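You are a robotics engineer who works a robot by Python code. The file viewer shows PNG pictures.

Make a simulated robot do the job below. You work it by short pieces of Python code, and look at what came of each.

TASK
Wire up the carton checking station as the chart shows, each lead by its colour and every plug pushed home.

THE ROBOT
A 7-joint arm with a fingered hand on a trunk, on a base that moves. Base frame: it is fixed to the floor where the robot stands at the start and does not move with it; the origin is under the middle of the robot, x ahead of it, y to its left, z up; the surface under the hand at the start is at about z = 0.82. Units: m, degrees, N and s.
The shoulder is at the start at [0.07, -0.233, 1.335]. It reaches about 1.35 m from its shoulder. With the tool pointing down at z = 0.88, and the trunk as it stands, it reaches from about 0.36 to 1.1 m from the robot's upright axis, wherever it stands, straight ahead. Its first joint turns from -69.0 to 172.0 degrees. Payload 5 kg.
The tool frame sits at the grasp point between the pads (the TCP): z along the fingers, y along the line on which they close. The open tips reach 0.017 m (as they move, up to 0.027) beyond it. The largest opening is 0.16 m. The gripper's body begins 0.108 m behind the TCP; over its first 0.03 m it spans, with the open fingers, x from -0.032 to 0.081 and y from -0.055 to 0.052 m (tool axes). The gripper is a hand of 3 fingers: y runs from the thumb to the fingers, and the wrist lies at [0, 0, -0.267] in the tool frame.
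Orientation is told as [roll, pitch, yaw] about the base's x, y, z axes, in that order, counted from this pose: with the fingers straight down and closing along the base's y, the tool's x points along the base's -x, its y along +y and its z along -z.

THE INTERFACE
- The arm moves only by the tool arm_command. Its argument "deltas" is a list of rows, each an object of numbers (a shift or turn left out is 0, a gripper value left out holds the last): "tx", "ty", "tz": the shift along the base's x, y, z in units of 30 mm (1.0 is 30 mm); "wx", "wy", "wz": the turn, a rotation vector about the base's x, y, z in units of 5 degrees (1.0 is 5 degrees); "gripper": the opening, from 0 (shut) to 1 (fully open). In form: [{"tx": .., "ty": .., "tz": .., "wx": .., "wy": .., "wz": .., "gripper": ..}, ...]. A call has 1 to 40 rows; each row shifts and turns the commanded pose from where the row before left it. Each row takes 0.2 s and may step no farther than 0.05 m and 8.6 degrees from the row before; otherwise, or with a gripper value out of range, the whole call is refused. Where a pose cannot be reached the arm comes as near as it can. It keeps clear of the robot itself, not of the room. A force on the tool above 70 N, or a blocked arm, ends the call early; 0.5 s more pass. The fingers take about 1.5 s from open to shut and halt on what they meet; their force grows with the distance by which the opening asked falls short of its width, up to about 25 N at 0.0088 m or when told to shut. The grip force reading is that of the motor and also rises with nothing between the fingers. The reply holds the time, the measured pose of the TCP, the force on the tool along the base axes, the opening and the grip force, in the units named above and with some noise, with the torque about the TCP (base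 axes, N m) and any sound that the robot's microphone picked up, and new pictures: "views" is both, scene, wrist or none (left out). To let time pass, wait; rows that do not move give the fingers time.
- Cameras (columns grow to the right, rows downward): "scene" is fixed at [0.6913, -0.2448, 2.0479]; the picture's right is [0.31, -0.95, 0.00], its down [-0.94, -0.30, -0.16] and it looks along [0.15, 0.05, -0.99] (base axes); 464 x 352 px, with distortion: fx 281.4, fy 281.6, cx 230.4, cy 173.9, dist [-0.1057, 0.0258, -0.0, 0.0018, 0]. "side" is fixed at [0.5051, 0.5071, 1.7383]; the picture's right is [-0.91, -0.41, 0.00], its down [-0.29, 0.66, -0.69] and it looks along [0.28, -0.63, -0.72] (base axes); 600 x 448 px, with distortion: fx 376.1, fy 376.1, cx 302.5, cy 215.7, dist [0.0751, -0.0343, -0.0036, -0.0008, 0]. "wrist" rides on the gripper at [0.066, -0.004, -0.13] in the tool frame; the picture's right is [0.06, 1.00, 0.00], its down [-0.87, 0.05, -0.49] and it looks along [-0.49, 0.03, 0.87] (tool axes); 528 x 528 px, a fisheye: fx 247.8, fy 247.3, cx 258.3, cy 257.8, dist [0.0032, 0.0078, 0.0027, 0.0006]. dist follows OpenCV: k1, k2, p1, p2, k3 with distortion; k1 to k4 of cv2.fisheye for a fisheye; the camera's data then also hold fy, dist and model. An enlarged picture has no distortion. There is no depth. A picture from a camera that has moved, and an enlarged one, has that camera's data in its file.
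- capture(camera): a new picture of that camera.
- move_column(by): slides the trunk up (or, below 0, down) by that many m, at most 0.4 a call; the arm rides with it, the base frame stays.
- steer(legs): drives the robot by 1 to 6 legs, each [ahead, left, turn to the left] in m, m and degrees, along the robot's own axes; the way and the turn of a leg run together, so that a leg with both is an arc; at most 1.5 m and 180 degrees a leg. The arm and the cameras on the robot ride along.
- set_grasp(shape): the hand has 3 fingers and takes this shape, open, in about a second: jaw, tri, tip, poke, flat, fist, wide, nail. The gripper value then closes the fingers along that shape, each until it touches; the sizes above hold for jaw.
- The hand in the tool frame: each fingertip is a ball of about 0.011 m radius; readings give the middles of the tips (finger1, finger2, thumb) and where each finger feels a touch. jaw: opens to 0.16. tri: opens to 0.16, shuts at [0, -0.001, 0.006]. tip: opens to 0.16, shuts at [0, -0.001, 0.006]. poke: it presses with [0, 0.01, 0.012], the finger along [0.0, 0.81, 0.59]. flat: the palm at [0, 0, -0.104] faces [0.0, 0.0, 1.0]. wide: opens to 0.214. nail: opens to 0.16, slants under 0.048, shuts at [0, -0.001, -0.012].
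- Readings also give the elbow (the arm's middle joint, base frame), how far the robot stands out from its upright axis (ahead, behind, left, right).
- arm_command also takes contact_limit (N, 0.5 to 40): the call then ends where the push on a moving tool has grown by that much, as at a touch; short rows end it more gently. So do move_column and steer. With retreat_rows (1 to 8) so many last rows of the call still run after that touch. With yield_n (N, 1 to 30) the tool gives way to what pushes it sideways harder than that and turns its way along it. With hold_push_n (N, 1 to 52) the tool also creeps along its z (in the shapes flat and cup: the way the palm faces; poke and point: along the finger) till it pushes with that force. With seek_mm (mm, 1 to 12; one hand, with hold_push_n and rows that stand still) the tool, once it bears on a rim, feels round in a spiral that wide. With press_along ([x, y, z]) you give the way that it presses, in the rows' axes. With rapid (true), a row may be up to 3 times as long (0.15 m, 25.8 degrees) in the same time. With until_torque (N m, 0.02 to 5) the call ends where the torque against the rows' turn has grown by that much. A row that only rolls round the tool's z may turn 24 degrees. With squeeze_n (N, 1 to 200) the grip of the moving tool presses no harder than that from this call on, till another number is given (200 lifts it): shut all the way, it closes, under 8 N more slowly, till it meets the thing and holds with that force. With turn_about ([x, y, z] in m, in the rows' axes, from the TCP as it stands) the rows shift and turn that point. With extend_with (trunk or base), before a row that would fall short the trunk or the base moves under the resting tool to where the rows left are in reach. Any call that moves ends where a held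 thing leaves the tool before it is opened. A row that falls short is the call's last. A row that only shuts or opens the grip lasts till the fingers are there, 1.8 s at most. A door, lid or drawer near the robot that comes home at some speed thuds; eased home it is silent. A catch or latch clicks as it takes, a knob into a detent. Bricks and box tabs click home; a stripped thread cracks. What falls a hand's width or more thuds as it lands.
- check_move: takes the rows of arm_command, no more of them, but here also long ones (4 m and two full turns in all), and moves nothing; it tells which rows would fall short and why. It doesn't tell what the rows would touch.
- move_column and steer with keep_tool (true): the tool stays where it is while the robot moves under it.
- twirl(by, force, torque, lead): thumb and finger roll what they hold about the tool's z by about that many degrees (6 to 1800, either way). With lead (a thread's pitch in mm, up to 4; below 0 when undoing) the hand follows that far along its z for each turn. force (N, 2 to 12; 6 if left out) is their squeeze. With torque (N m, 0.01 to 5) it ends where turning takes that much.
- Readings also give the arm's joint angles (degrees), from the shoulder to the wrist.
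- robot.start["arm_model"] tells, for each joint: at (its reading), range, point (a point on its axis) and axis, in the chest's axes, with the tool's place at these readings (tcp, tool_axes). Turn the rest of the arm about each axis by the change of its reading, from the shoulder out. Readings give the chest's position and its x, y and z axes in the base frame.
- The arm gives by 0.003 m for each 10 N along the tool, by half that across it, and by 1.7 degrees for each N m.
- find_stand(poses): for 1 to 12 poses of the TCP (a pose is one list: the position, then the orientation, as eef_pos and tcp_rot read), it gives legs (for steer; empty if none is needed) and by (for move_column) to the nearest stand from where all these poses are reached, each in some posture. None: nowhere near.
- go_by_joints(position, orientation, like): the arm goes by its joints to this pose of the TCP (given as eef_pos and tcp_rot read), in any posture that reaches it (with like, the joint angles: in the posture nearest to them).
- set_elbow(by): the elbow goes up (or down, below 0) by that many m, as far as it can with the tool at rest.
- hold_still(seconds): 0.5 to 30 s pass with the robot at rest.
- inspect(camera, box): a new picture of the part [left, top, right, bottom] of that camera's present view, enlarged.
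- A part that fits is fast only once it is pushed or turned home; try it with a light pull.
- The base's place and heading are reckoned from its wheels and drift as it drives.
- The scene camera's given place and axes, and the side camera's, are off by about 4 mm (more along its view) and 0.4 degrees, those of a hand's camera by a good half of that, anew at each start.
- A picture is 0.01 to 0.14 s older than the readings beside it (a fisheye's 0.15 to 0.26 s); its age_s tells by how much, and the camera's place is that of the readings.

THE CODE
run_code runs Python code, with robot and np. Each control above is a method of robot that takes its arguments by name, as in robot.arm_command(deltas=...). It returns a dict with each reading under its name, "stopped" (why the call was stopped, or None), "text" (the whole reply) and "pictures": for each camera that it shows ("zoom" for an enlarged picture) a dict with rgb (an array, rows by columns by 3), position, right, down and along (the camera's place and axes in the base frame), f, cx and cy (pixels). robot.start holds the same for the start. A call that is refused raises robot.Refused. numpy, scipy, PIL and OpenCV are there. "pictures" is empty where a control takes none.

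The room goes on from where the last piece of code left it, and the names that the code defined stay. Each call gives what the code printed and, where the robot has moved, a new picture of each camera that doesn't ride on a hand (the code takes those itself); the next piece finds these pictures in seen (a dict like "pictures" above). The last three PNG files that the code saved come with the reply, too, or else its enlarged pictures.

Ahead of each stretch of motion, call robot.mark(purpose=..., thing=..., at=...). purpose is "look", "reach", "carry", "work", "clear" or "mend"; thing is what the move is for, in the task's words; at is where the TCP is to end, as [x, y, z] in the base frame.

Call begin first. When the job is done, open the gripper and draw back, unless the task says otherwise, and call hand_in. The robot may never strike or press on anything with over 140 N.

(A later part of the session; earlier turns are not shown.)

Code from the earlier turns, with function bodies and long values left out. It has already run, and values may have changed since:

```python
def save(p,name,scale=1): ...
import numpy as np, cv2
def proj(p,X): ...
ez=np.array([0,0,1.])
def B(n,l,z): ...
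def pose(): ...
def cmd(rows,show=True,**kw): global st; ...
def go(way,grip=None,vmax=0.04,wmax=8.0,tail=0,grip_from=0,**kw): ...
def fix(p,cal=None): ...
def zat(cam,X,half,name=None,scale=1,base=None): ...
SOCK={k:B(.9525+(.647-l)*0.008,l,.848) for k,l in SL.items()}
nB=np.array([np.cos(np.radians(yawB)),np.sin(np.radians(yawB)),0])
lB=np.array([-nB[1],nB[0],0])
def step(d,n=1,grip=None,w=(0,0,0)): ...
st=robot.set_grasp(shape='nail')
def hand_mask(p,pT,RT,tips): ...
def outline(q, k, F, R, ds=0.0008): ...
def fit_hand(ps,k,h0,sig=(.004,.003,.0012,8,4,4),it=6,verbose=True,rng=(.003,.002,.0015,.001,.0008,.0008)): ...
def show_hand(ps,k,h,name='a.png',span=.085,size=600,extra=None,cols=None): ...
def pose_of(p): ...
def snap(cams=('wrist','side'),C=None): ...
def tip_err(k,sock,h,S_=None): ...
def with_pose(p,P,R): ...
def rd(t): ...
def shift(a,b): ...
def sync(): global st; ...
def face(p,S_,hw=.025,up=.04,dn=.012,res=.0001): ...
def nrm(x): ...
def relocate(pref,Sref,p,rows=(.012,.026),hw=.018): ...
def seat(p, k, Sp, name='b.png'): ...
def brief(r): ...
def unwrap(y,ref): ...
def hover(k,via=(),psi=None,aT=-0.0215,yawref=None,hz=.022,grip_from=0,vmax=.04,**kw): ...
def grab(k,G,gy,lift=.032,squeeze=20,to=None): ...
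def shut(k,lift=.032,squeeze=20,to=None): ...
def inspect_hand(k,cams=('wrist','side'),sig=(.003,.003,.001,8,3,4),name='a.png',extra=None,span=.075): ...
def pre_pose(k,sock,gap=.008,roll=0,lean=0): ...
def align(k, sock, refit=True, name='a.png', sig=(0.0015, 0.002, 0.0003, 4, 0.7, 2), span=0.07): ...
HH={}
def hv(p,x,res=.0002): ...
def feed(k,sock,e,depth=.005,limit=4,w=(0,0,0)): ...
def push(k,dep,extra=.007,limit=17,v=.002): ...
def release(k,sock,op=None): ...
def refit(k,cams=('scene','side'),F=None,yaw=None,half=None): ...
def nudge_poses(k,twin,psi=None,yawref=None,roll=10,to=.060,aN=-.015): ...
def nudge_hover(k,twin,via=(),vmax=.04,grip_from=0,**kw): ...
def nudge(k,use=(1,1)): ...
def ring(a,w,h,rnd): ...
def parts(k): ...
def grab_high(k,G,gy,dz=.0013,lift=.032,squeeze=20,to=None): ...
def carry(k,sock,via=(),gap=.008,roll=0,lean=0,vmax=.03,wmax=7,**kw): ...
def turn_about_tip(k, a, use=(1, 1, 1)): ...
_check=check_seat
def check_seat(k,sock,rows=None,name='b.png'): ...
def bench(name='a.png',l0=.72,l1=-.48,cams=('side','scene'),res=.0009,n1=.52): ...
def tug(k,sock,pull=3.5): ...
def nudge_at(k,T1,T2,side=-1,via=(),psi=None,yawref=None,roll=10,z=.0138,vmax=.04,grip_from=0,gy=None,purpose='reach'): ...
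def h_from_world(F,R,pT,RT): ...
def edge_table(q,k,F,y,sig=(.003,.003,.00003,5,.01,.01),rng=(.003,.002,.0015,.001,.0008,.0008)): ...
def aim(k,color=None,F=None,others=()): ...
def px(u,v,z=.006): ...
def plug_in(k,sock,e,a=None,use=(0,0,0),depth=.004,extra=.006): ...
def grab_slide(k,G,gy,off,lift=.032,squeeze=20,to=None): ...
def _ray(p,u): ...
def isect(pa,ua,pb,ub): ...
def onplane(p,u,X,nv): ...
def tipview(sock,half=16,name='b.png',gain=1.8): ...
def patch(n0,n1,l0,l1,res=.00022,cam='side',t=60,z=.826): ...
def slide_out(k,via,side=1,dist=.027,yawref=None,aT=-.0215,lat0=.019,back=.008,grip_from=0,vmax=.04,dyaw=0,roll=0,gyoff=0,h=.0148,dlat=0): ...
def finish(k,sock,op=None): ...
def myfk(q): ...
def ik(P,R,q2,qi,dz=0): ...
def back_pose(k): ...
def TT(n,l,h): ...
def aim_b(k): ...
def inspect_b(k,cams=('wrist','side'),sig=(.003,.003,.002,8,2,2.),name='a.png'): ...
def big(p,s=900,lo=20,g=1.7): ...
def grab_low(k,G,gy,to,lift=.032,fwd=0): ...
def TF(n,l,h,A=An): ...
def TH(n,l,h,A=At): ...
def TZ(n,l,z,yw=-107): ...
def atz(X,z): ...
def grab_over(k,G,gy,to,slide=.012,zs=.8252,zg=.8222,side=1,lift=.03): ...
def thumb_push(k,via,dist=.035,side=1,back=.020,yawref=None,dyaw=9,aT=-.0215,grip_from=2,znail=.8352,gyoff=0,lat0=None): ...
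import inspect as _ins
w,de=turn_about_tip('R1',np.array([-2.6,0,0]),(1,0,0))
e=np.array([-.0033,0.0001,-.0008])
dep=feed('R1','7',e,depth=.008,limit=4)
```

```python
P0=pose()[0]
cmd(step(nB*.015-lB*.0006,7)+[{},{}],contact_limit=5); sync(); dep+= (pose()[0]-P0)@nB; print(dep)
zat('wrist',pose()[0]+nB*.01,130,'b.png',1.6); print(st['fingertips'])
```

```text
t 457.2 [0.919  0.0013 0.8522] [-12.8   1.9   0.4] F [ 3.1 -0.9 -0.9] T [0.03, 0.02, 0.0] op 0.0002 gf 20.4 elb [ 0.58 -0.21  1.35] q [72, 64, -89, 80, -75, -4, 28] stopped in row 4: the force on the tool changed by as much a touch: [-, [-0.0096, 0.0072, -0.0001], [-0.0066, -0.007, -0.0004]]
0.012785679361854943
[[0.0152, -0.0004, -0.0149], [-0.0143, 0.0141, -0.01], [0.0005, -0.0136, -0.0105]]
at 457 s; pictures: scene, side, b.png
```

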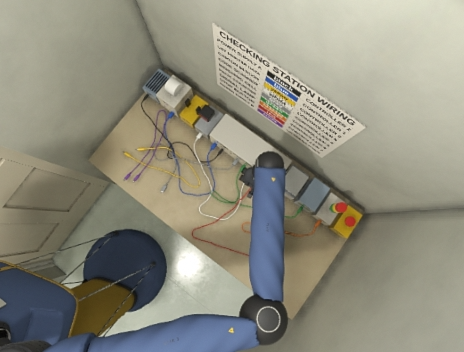

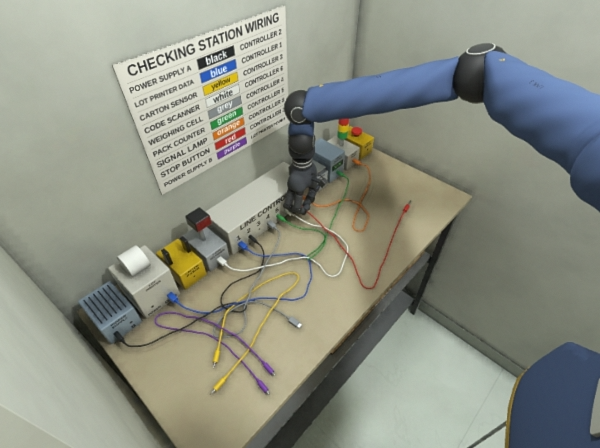

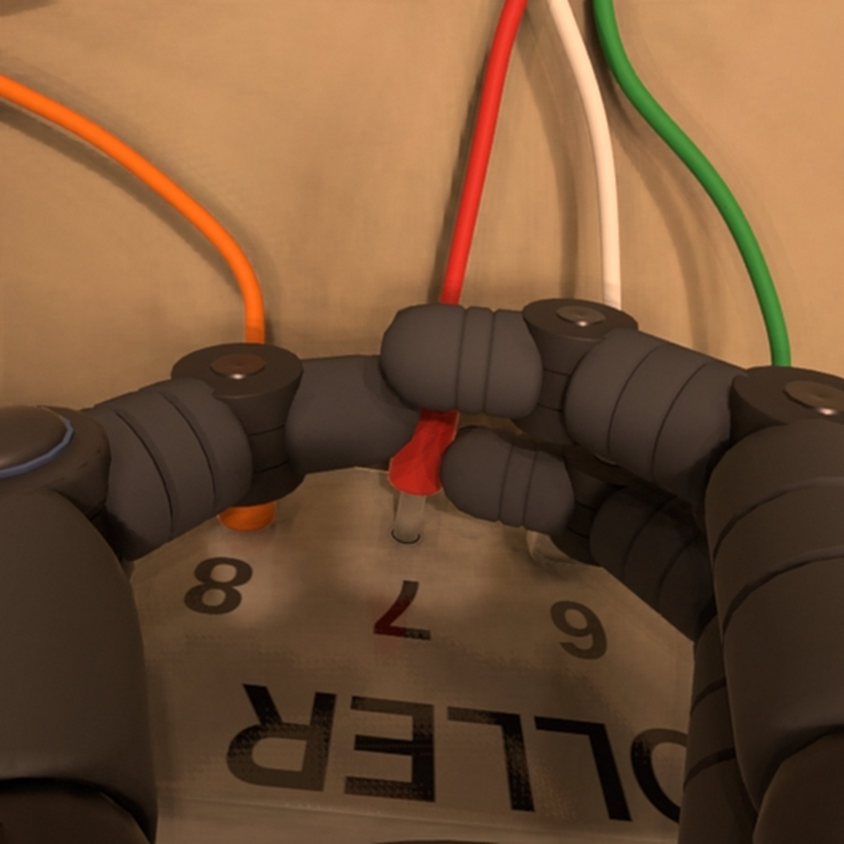

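```python
cmd([dict(gripper=0.0)],squeeze_n=25,show=False); push('R1',dep,extra=.005,v=.002,limit=19); print('snap' in st['text']); print(st['fingertips'])
zat('wrist',pose()[0]+nB*.01,110,'a.png',1.6); g=check_seat('R1','7')
```

```text
t 460.6 [ 0.9368 -0.0003  0.8528] [-12.8   1.9   0.4] F [-6.6 -2.2  2.6] T [0.0, -0.06, 0.0] op 0.0002 gf 25.0 elb [ 0.59 -0.2   1.34] q [72, 62, -89, 77, -75, -4, 27]  touch: [-, [-0.0101, 0.0094, 0.0008], [-0.0039, -0.0062, -0.002]]
hand depth mm 30.7
False
[[0.0158, 0.0, -0.0158], [-0.0162, 0.0145, -0.008], [-0.0003, -0.0122, -0.0117]]
match 0.94 gap mm 2.5
at 461 s; pictures: scene, side, a.png, b.png
```

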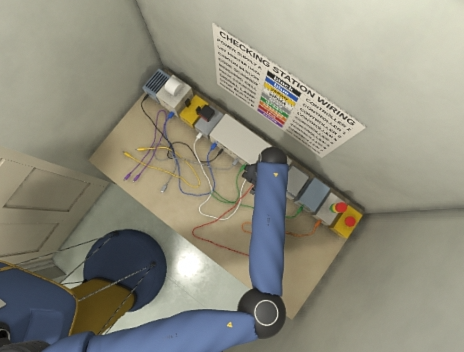

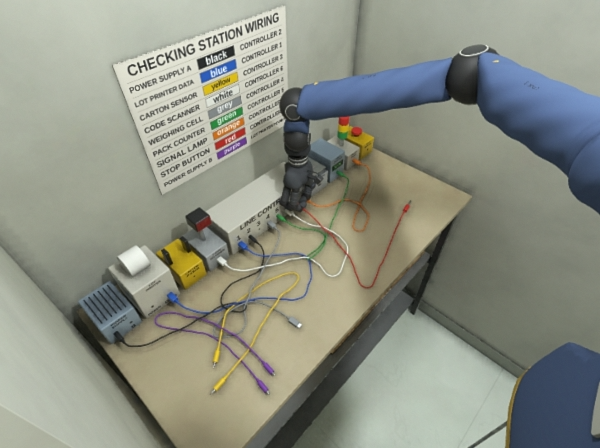

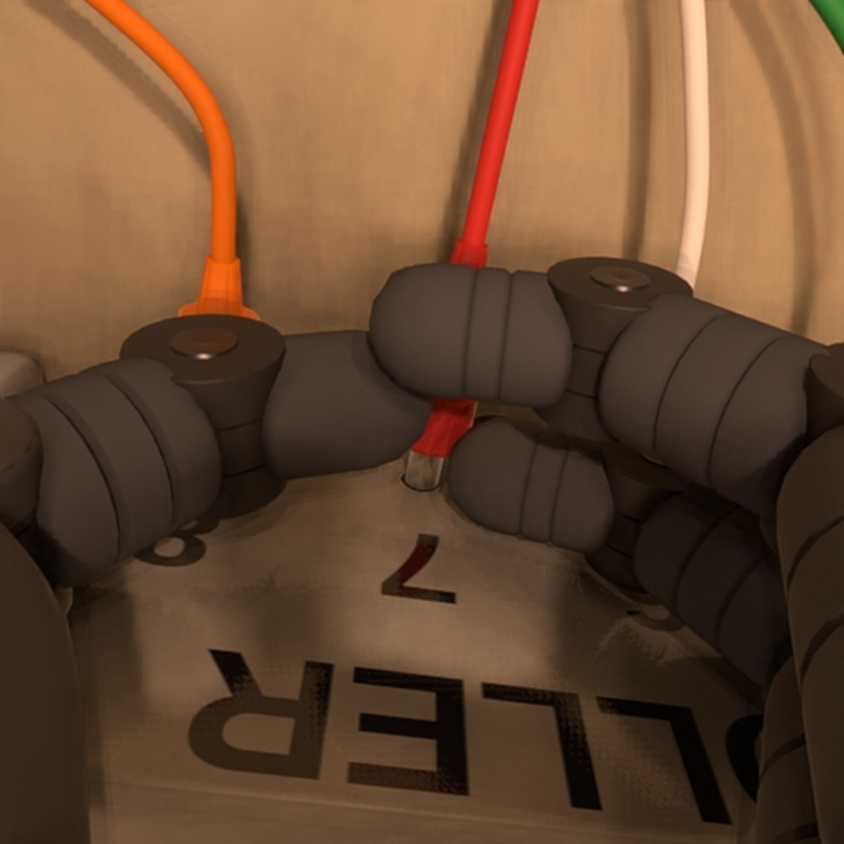

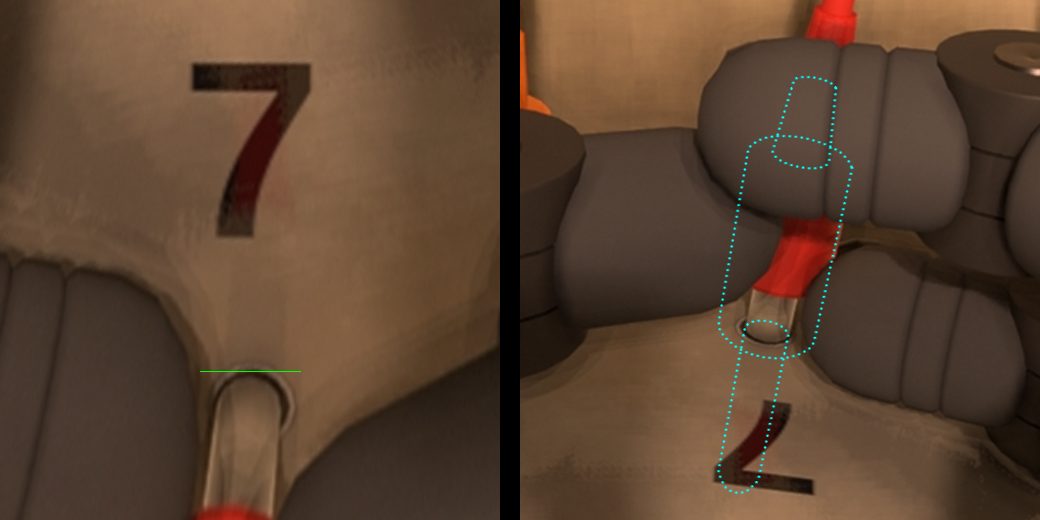

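```python
robot.mark(purpose='mend',thing='red plug into CONTROLLER 7',at=(pose()[0]-nB*.022).tolist())
cmd([dict(gripper=.020/.16)]); sync()
cmd(step(-nB*.022+lB*.002,4,w=(0,0,-1.5))+[{},{}],contact_limit=5); sync()
zat('wrist',pose()[0]+nB*.015,110,'a.png',1.6); print(st['fingertips'])
```

```text
t 463.1 [ 0.9372 -0.0004  0.853 ] [-12.9   2.    0.2] F [-0.6  0.3  0.9] T [-0.03, 0.02, -0.03] op 0.0237 gf 0.0 elb [ 0.59 -0.2   1.34] q [72, 62, -89, 77, -75, -4, 27]  touch: [-, -, [0.0, -0.0366, -0.0051]]
t 464.6 [0.9156 0.0025 0.8523] [-14.4   2.1   0.3] F [-0.2  0.2 -0.3] T [0.0, 0.0, 0.0] op 0.0201 gf 0.0 elb [ 0.58 -0.21  1.34] q [71, 64, -89, 81, -75, -5, 30] 
[[0.0146, 0.0205, -0.0118], [-0.0154, 0.021, -0.0115], [-0.0004, -0.0214, -0.0129]]
at 465 s; pictures: scene, side, a.png
```

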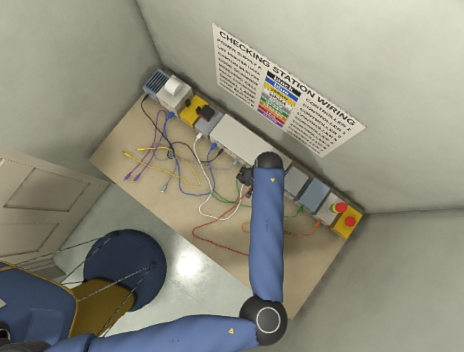

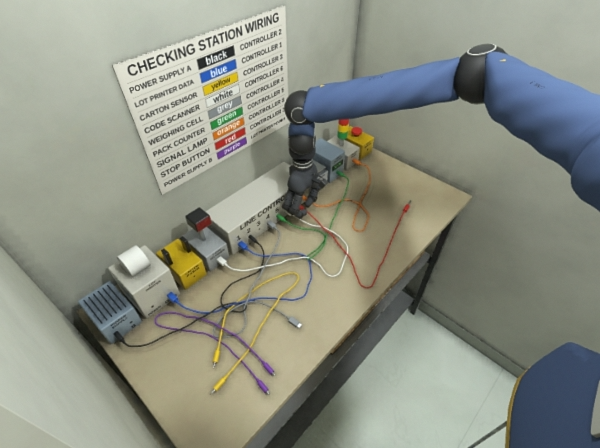

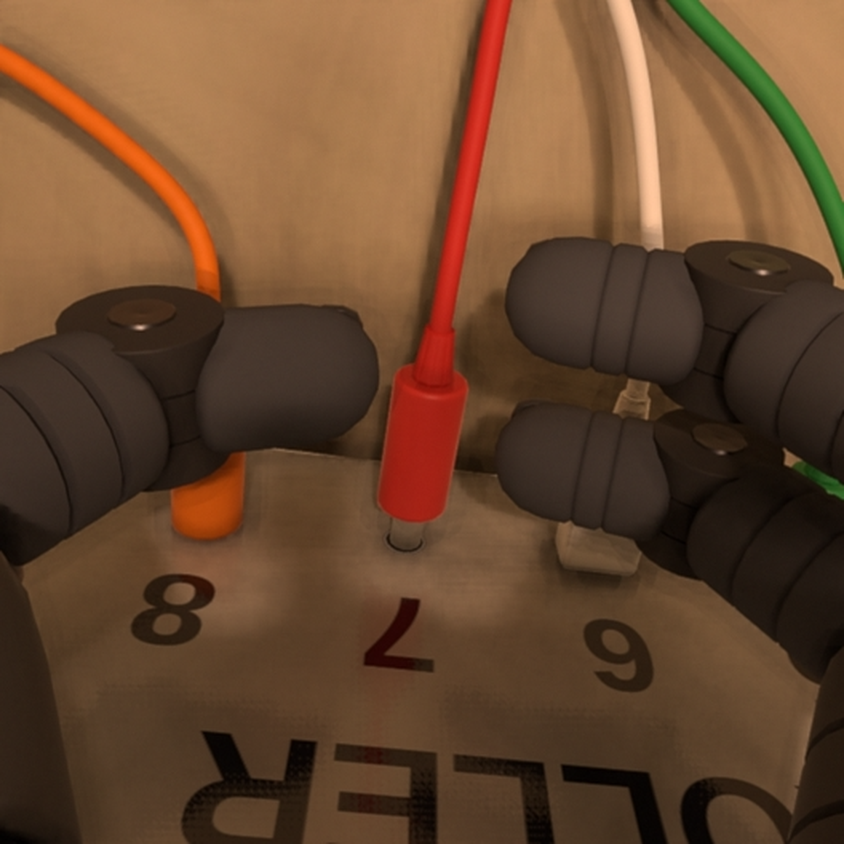

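```python
robot.mark(purpose='work',thing='red plug into CONTROLLER 7',at=(pose()[0]+nB*.014).tolist())
cmd([dict(gripper=0.0)],squeeze_n=25); print(st['fingertips']); sync()
push('R1',.018,extra=.008,v=.0018,limit=19); print('snap' in st['text']); print(st['fingertips'])
zat('wrist',pose()[0]+nB*.015,110,'a.png',1.6); g=check_seat('R1','7')
```

```text
t 466.7 [0.9158 0.0026 0.8537] [-14.4   2.    0.4] F [ 0.1 -0.2  0.5] T [-0.01, -0.05, 0.02] op 0.0 gf 25.1 elb [ 0.58 -0.21  1.34] q [71, 64, -89, 81, -75, -5, 30] stopped in row 1: the held thing left the tool; the commande
[[0.0152, 0.0035, -0.0151], [-0.0148, 0.0045, -0.0154], [0.0004, -0.0059, -0.0166]]
t 469.4 [0.9337 0.0024 0.8538] [-14.3   1.9   0.2] F [-1.9  1.5  5. ] T [-0.04, -0.08, 0.03] op 0.0 gf 25.4 elb [ 0.59 -0.2   1.34] q [72, 62, -88, 78, -75, -4, 29] 
hand depth mm 35.3
False
[[0.0152, 0.0035, -0.0151], [-0.0155, 0.0033, -0.0132], [-0.0002, -0.0057, -0.0153]]
match 0.82 gap mm 3.9
at 469 s; pictures: scene, side, a.png, b.png
```

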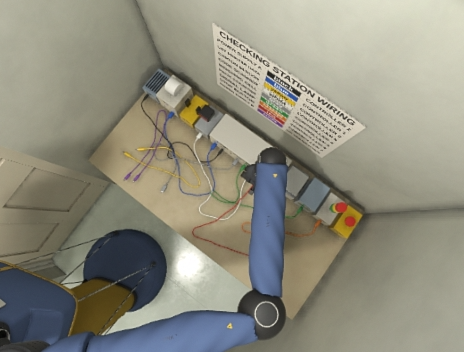

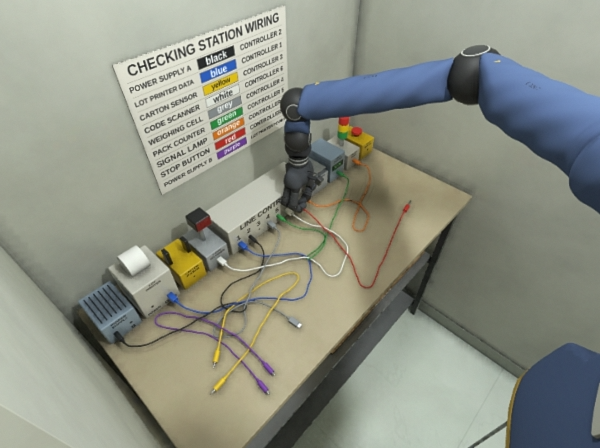

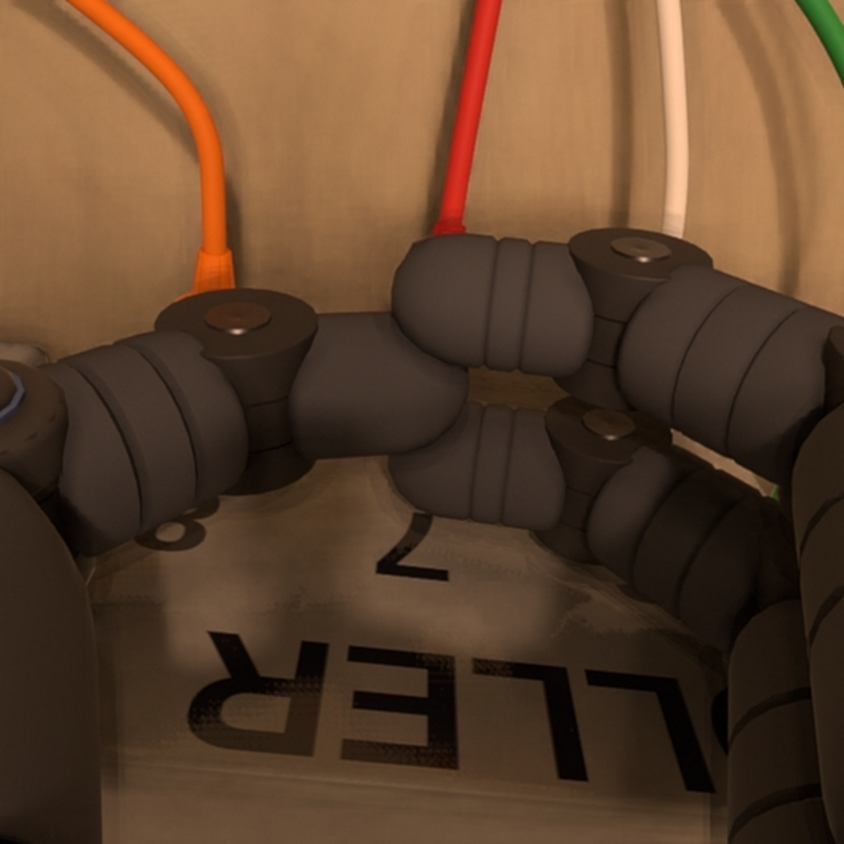

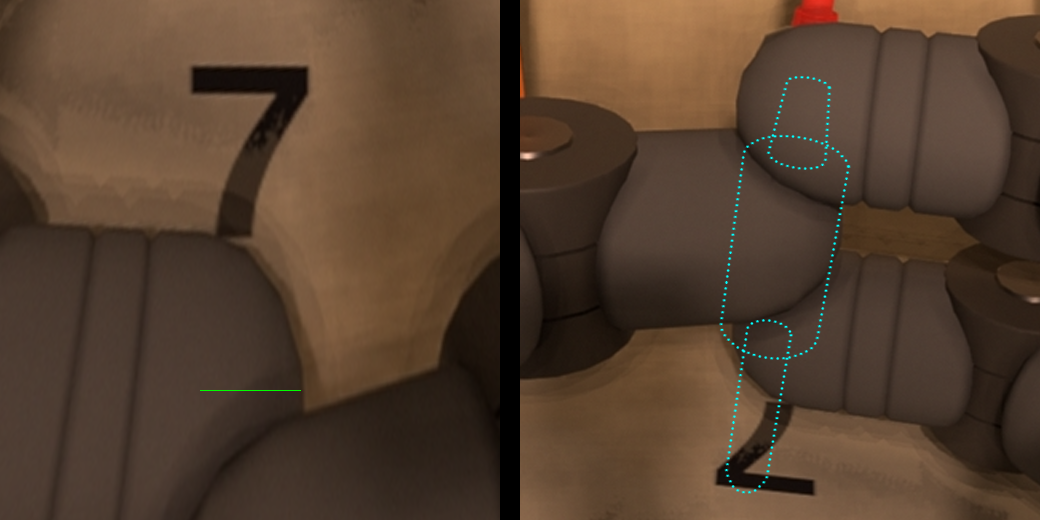

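```python
robot.mark(purpose='mend',thing='red plug into CONTROLLER 7',at=B(.892,.002,.8495).tolist())
sync(); A=(-15.5,1.0,0)
go([(B(.930,.0024,.857),A),(B(.900,.002,.856),A),(B(.892,.002,.8495),A)],grip=.016,vmax=.008,tail=2,grip_from=1,contact_limit=8); sync()
zat('wrist',pose()[0]+nB*.025,100,'a.png',1.8); print(st['fingertips'])
```

```text
t 471.9 [0.8899 0.002  0.8475] [-15.4   1.3   0.1] F [-0.4  0.2  0.3] T [-0.02, 0.02, -0.02] op 0.0154 gf 0.0 elb [ 0.56 -0.23  1.34] q [70, 66, -88, 86, -74, -6, 34] 
[[0.0151, 0.0186, -0.0122], [-0.0143, 0.0192, -0.0126], [-0.0001, -0.0208, -0.0137]]
at 472 s; pictures: scene, side, a.png
```

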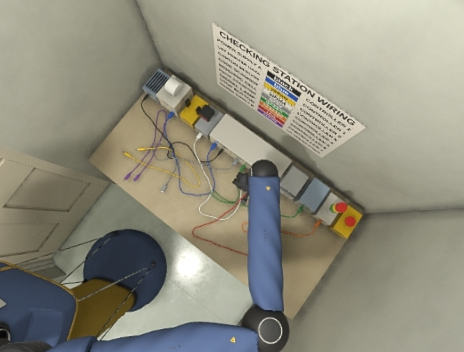

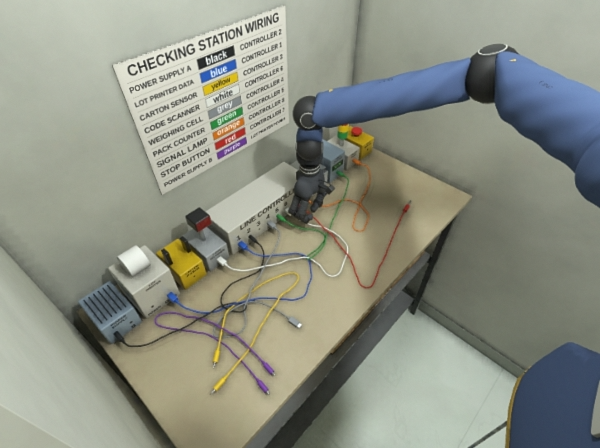

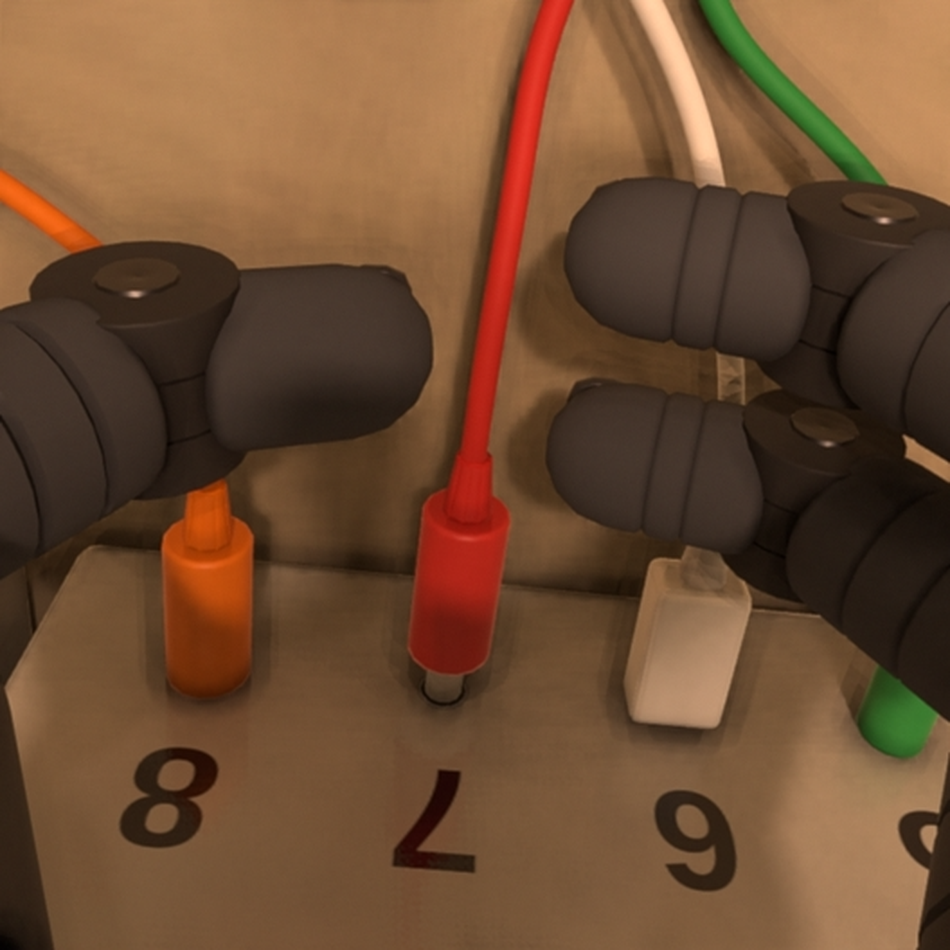

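```python
cmd(step(nB*.004+ez*.0008,1)+[dict(gripper=0.0)],squeeze_n=10); sync()
zat('wrist',pose()[0]+nB*.025,90,'a.png',1.8); print(st['fingertips'])
```

```text
t 473.4 [0.8952 0.0032 0.8482] [-15.4   1.3   0.1] F [-0.3  1.1  0.4] T [0.03, -0.01, 0.04] op 0.0 gf 9.5 elb [ 0.56 -0.23  1.34] q [70, 66, -88, 85, -74, -6, 33]  touch: [-, [-0.0207, -0.0004, -0.0025], -]
[[0.0146, 0.0048, -0.0133], [-0.0151, 0.0074, -0.0118], [0.0004, -0.0087, -0.014]]
at 473 s; pictures: scene, side, a.png
```

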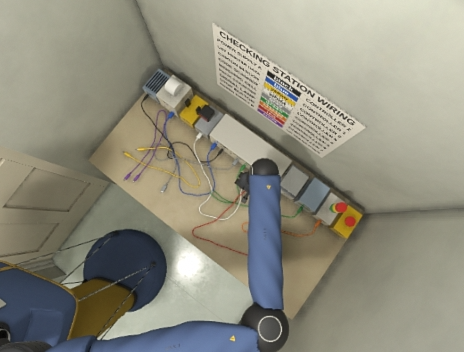

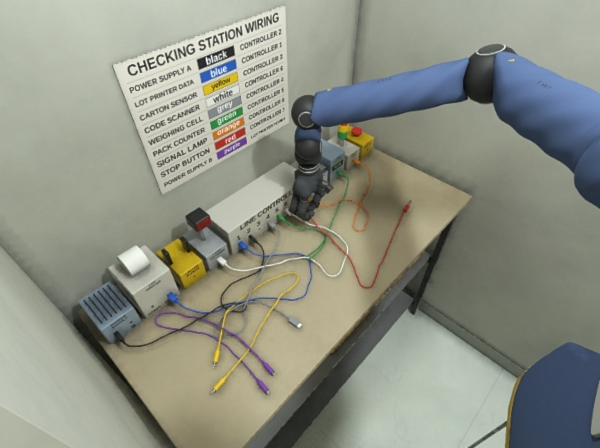

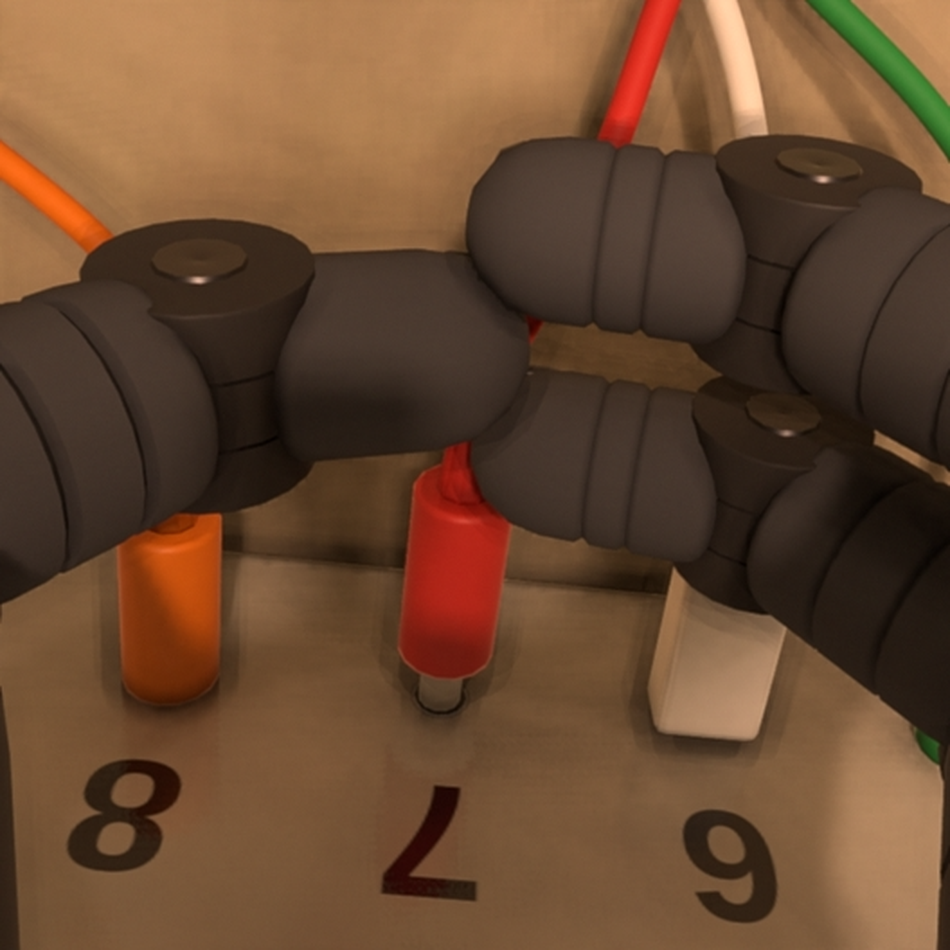

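```python
robot.mark(purpose='work',thing='red plug into CONTROLLER 7',at=(pose()[0]+nB*.015).tolist())
cmd(step(nB*.006-lB*.0005,3,w=tuple(ez*2+nB*1.5))+step(nB*.011,7)+[{},{}],contact_limit=18,squeeze_n=20); sync(); print('snap' in st['text'], st['text'][-300:])
zat('wrist',pose()[0]+nB*.025,90,'a.png',1.8); print(st['fingertips']); g=check_seat('R1','7')
```

```text
t 475.9 [0.9036 0.0042 0.8474] [-12.9   1.2   1.7] F [-5.1  2.8  2. ] T [-0.03, -0.03, 0.06] op 0.0 gf 4.7 elb [ 0.57 -0.22  1.34] q [70, 66, -87, 83, -73, -5, 29] stopped in row 10: the force on the tool changed by as much  touch: [-, [-0.0157, -0.0013, -0.006], -]
False 0.78, 0.28, 0.28, 0.815]
chest position: [0.1472, 0.3238, 1.4316]
chest axes: [[1.0, -0.0023, -0.0034], [0.0024, 1.0, 0.0056], [0.0033, -0.0056, 1.0]]
stopped in row 10: the force on the tool changed by as much as was asked; the commanded pose now lies on the row's line, as far along as the tool got
[[0.0149, 0.0041, -0.0129], [-0.0159, 0.0066, -0.0107], [0.0001, -0.0063, -0.0137]]
match 0.99 gap mm 3.2
at 476 s; pictures: scene, side, a.png, b.png
```

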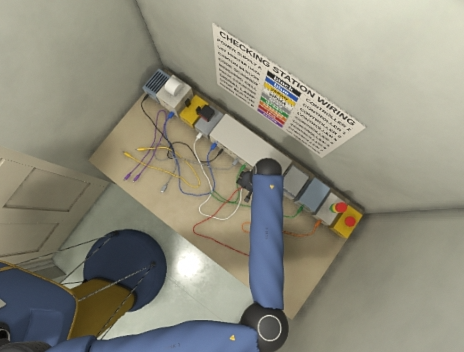

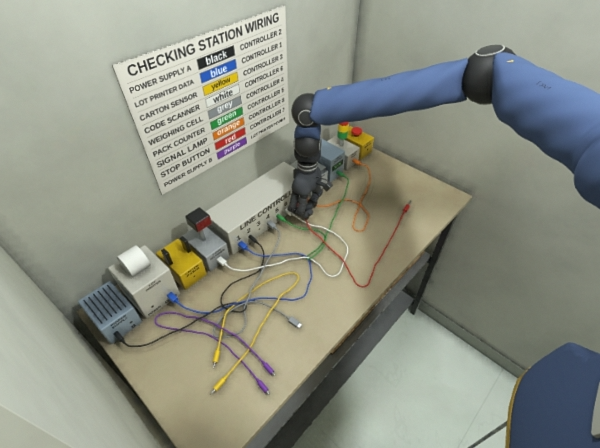

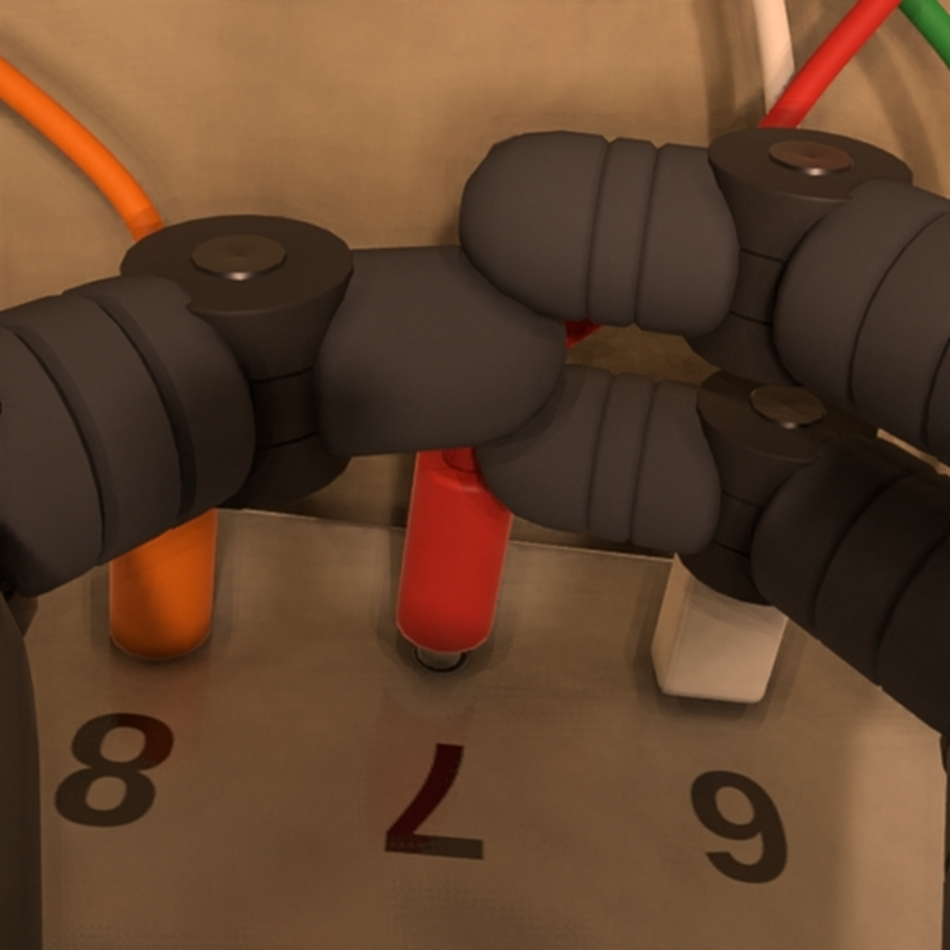

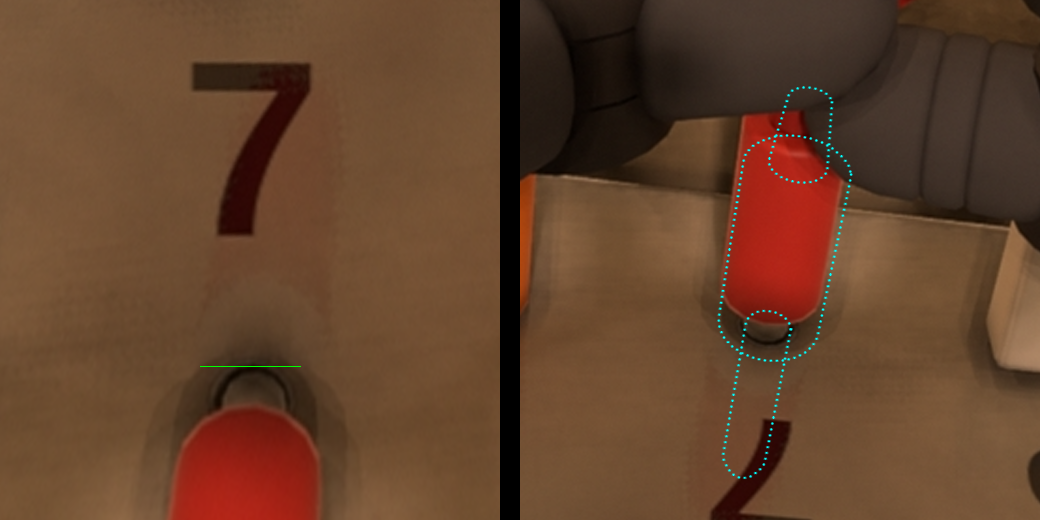

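```python
cmd(step(lB*.0022+ez*.0009-nB*.0005,1)+[{},{},{}]); sync(); print(st.get('mean force'),st['fingertips'])
cmd(step(nB*.011,8)+[{},{}],contact_limit=18); sync(); print('snap' in st['text'])
zat('wrist',pose()[0]+nB*.025,90,'a.png',1.8); print(st['fingertips']); g=check_seat('R1','7')
```

```text
t 476.8 [0.9039 0.0044 0.8478] [-13.4   1.    1.4] F [-6.2  2.4  0.3] T [0.01, -0.01, 0.01] op 0.0 gf 4.8 elb [ 0.57 -0.22  1.34] q [70, 66, -87, 83, -73, -5, 30]  touch: [-, [-0.0167, -0.0022, -0.0054], -]
[-5.07, 4.3, 0.26] [[0.0143, 0.0043, -0.0113], [-0.0151, 0.0067, -0.0108], [-0.0004, -0.0074, -0.0146]]
t 479.2 [0.9111 0.0028 0.8503] [-13.3   1.1   1.4] F [-12.2   4.    0. ] T [-0.02, -0.09, 0.01] op 0.0 gf 15.1 elb [ 0.57 -0.22  1.34] q [70, 65, -87, 82, -74, -5, 29]  touch: [-, [-0.021, -0.001, -0.0024], -] heard: snap
True
[[0.0143, 0.0043, -0.0113], [-0.015, 0.0069, -0.011], [-0.0002, -0.0068, -0.0137]]
match 0.99 gap mm 1.1
at 479 s; pictures: scene, side, a.png, b.png
```

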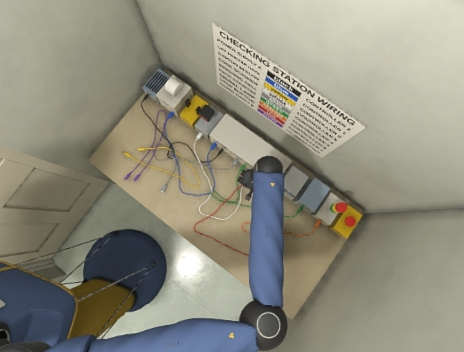

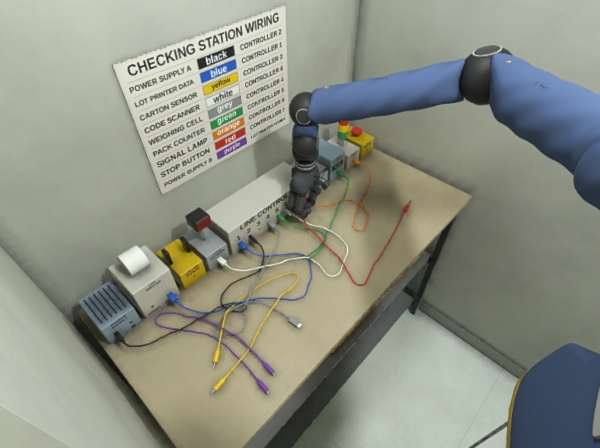

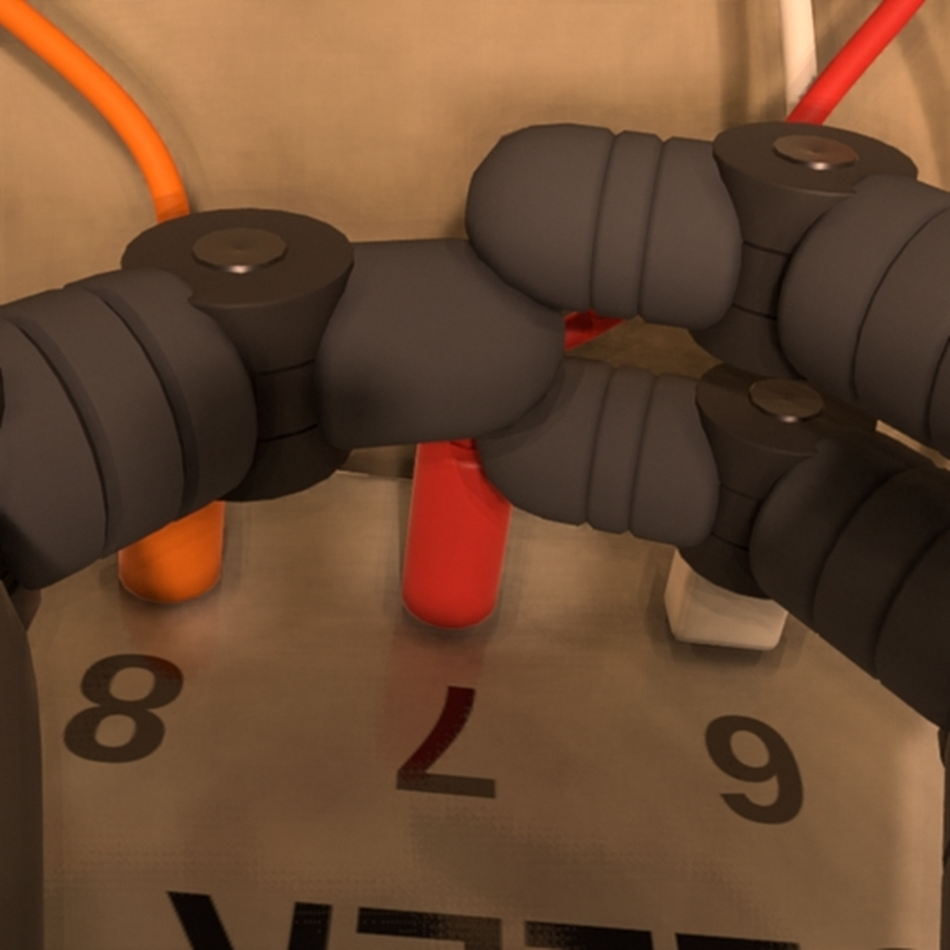

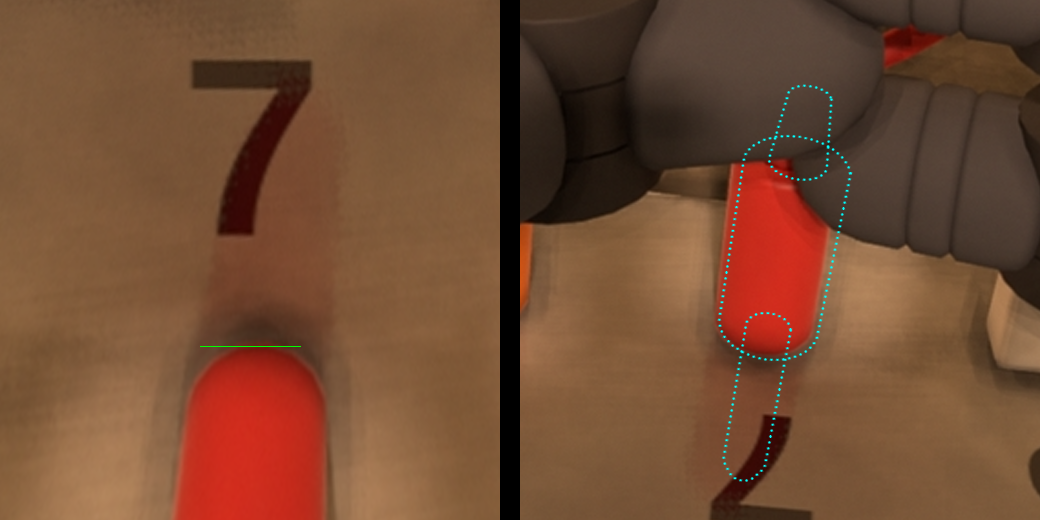

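```python
try:
    g=check_seat('O2','8',name='c.png')
except Exception as ex: print(ex)
p=zat('wrist',(SOCK['7']+SOCK['8'])/2-nB*.005,50); save(big(p,1000,10,1.9),'a.png')
q=fix(p)
for s in ('7','8'):
    print(s,(proj(q,np.array([SOCK[s]+ez*.007,SOCK[s]+ez*.007-nB*.001]))*1000/528).round(1))
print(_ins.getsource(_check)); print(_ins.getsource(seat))
```

```text
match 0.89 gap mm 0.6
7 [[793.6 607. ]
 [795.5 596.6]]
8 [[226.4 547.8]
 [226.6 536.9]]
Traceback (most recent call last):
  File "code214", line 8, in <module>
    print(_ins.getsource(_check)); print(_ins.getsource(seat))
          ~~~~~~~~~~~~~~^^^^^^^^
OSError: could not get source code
at 479 s; pictures: c.png, a.png
```

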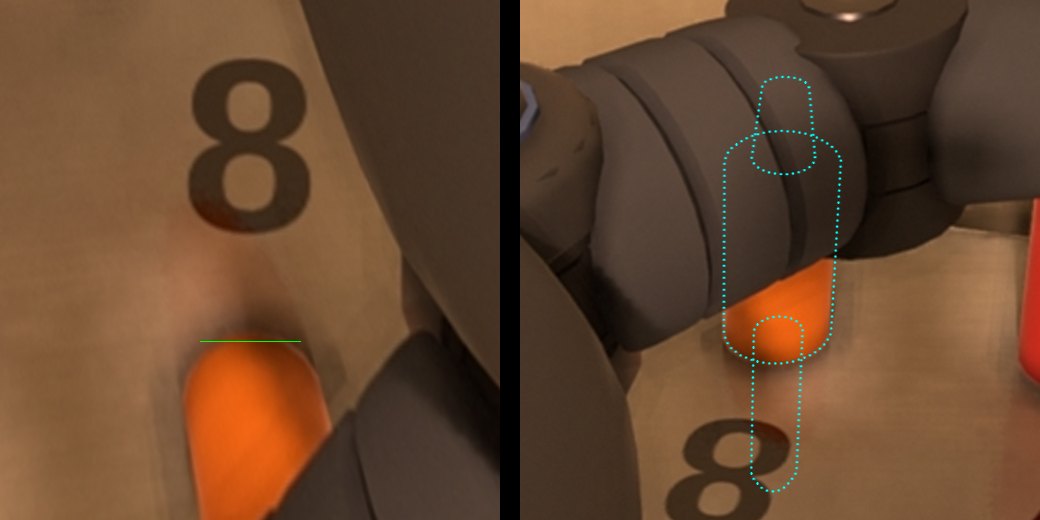

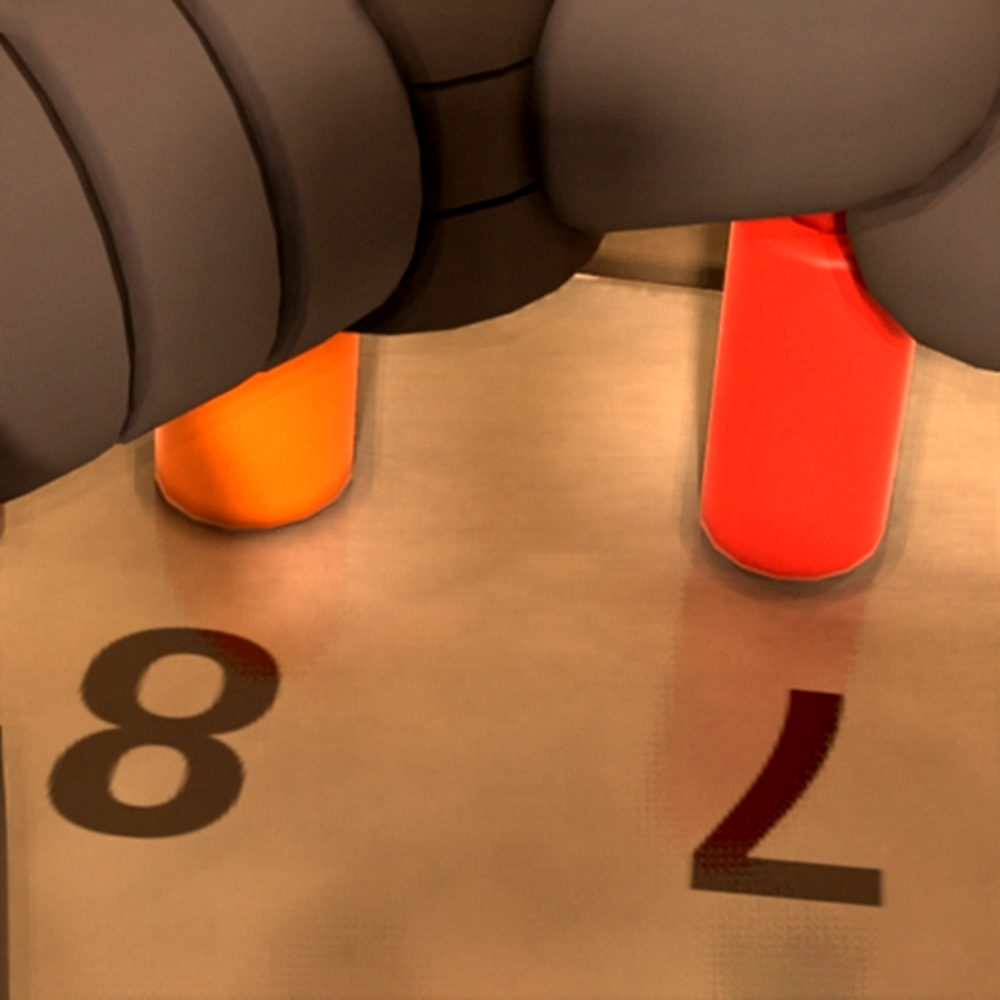

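```python
cmd(step(nB*.0035+lB*.0007,4)+[{},{}],contact_limit=9); sync()
g=check_seat('R1','7'); p=zat('wrist',(SOCK['7']+SOCK['8'])/2-nB*.005,50); save(big(p,1000,10,1.9),'a.png')
```

```text
t 480.9 [0.9109 0.0045 0.8493] [-13.2   1.3   1.4] F [-22.9   3.5   0.3] T [-0.01, -0.02, 0.03] op 0.0 gf 8.4 elb [ 0.57 -0.22  1.34] q [70, 65, -87, 82, -74, -5, 29] stopped in row 6: the force on the tool changed by as much a touch: [-, [-0.019, -0.0014, -0.0072], -]
match 0.99 gap mm -0.1
at 481 s; pictures: scene, side, b.png, a.png
```

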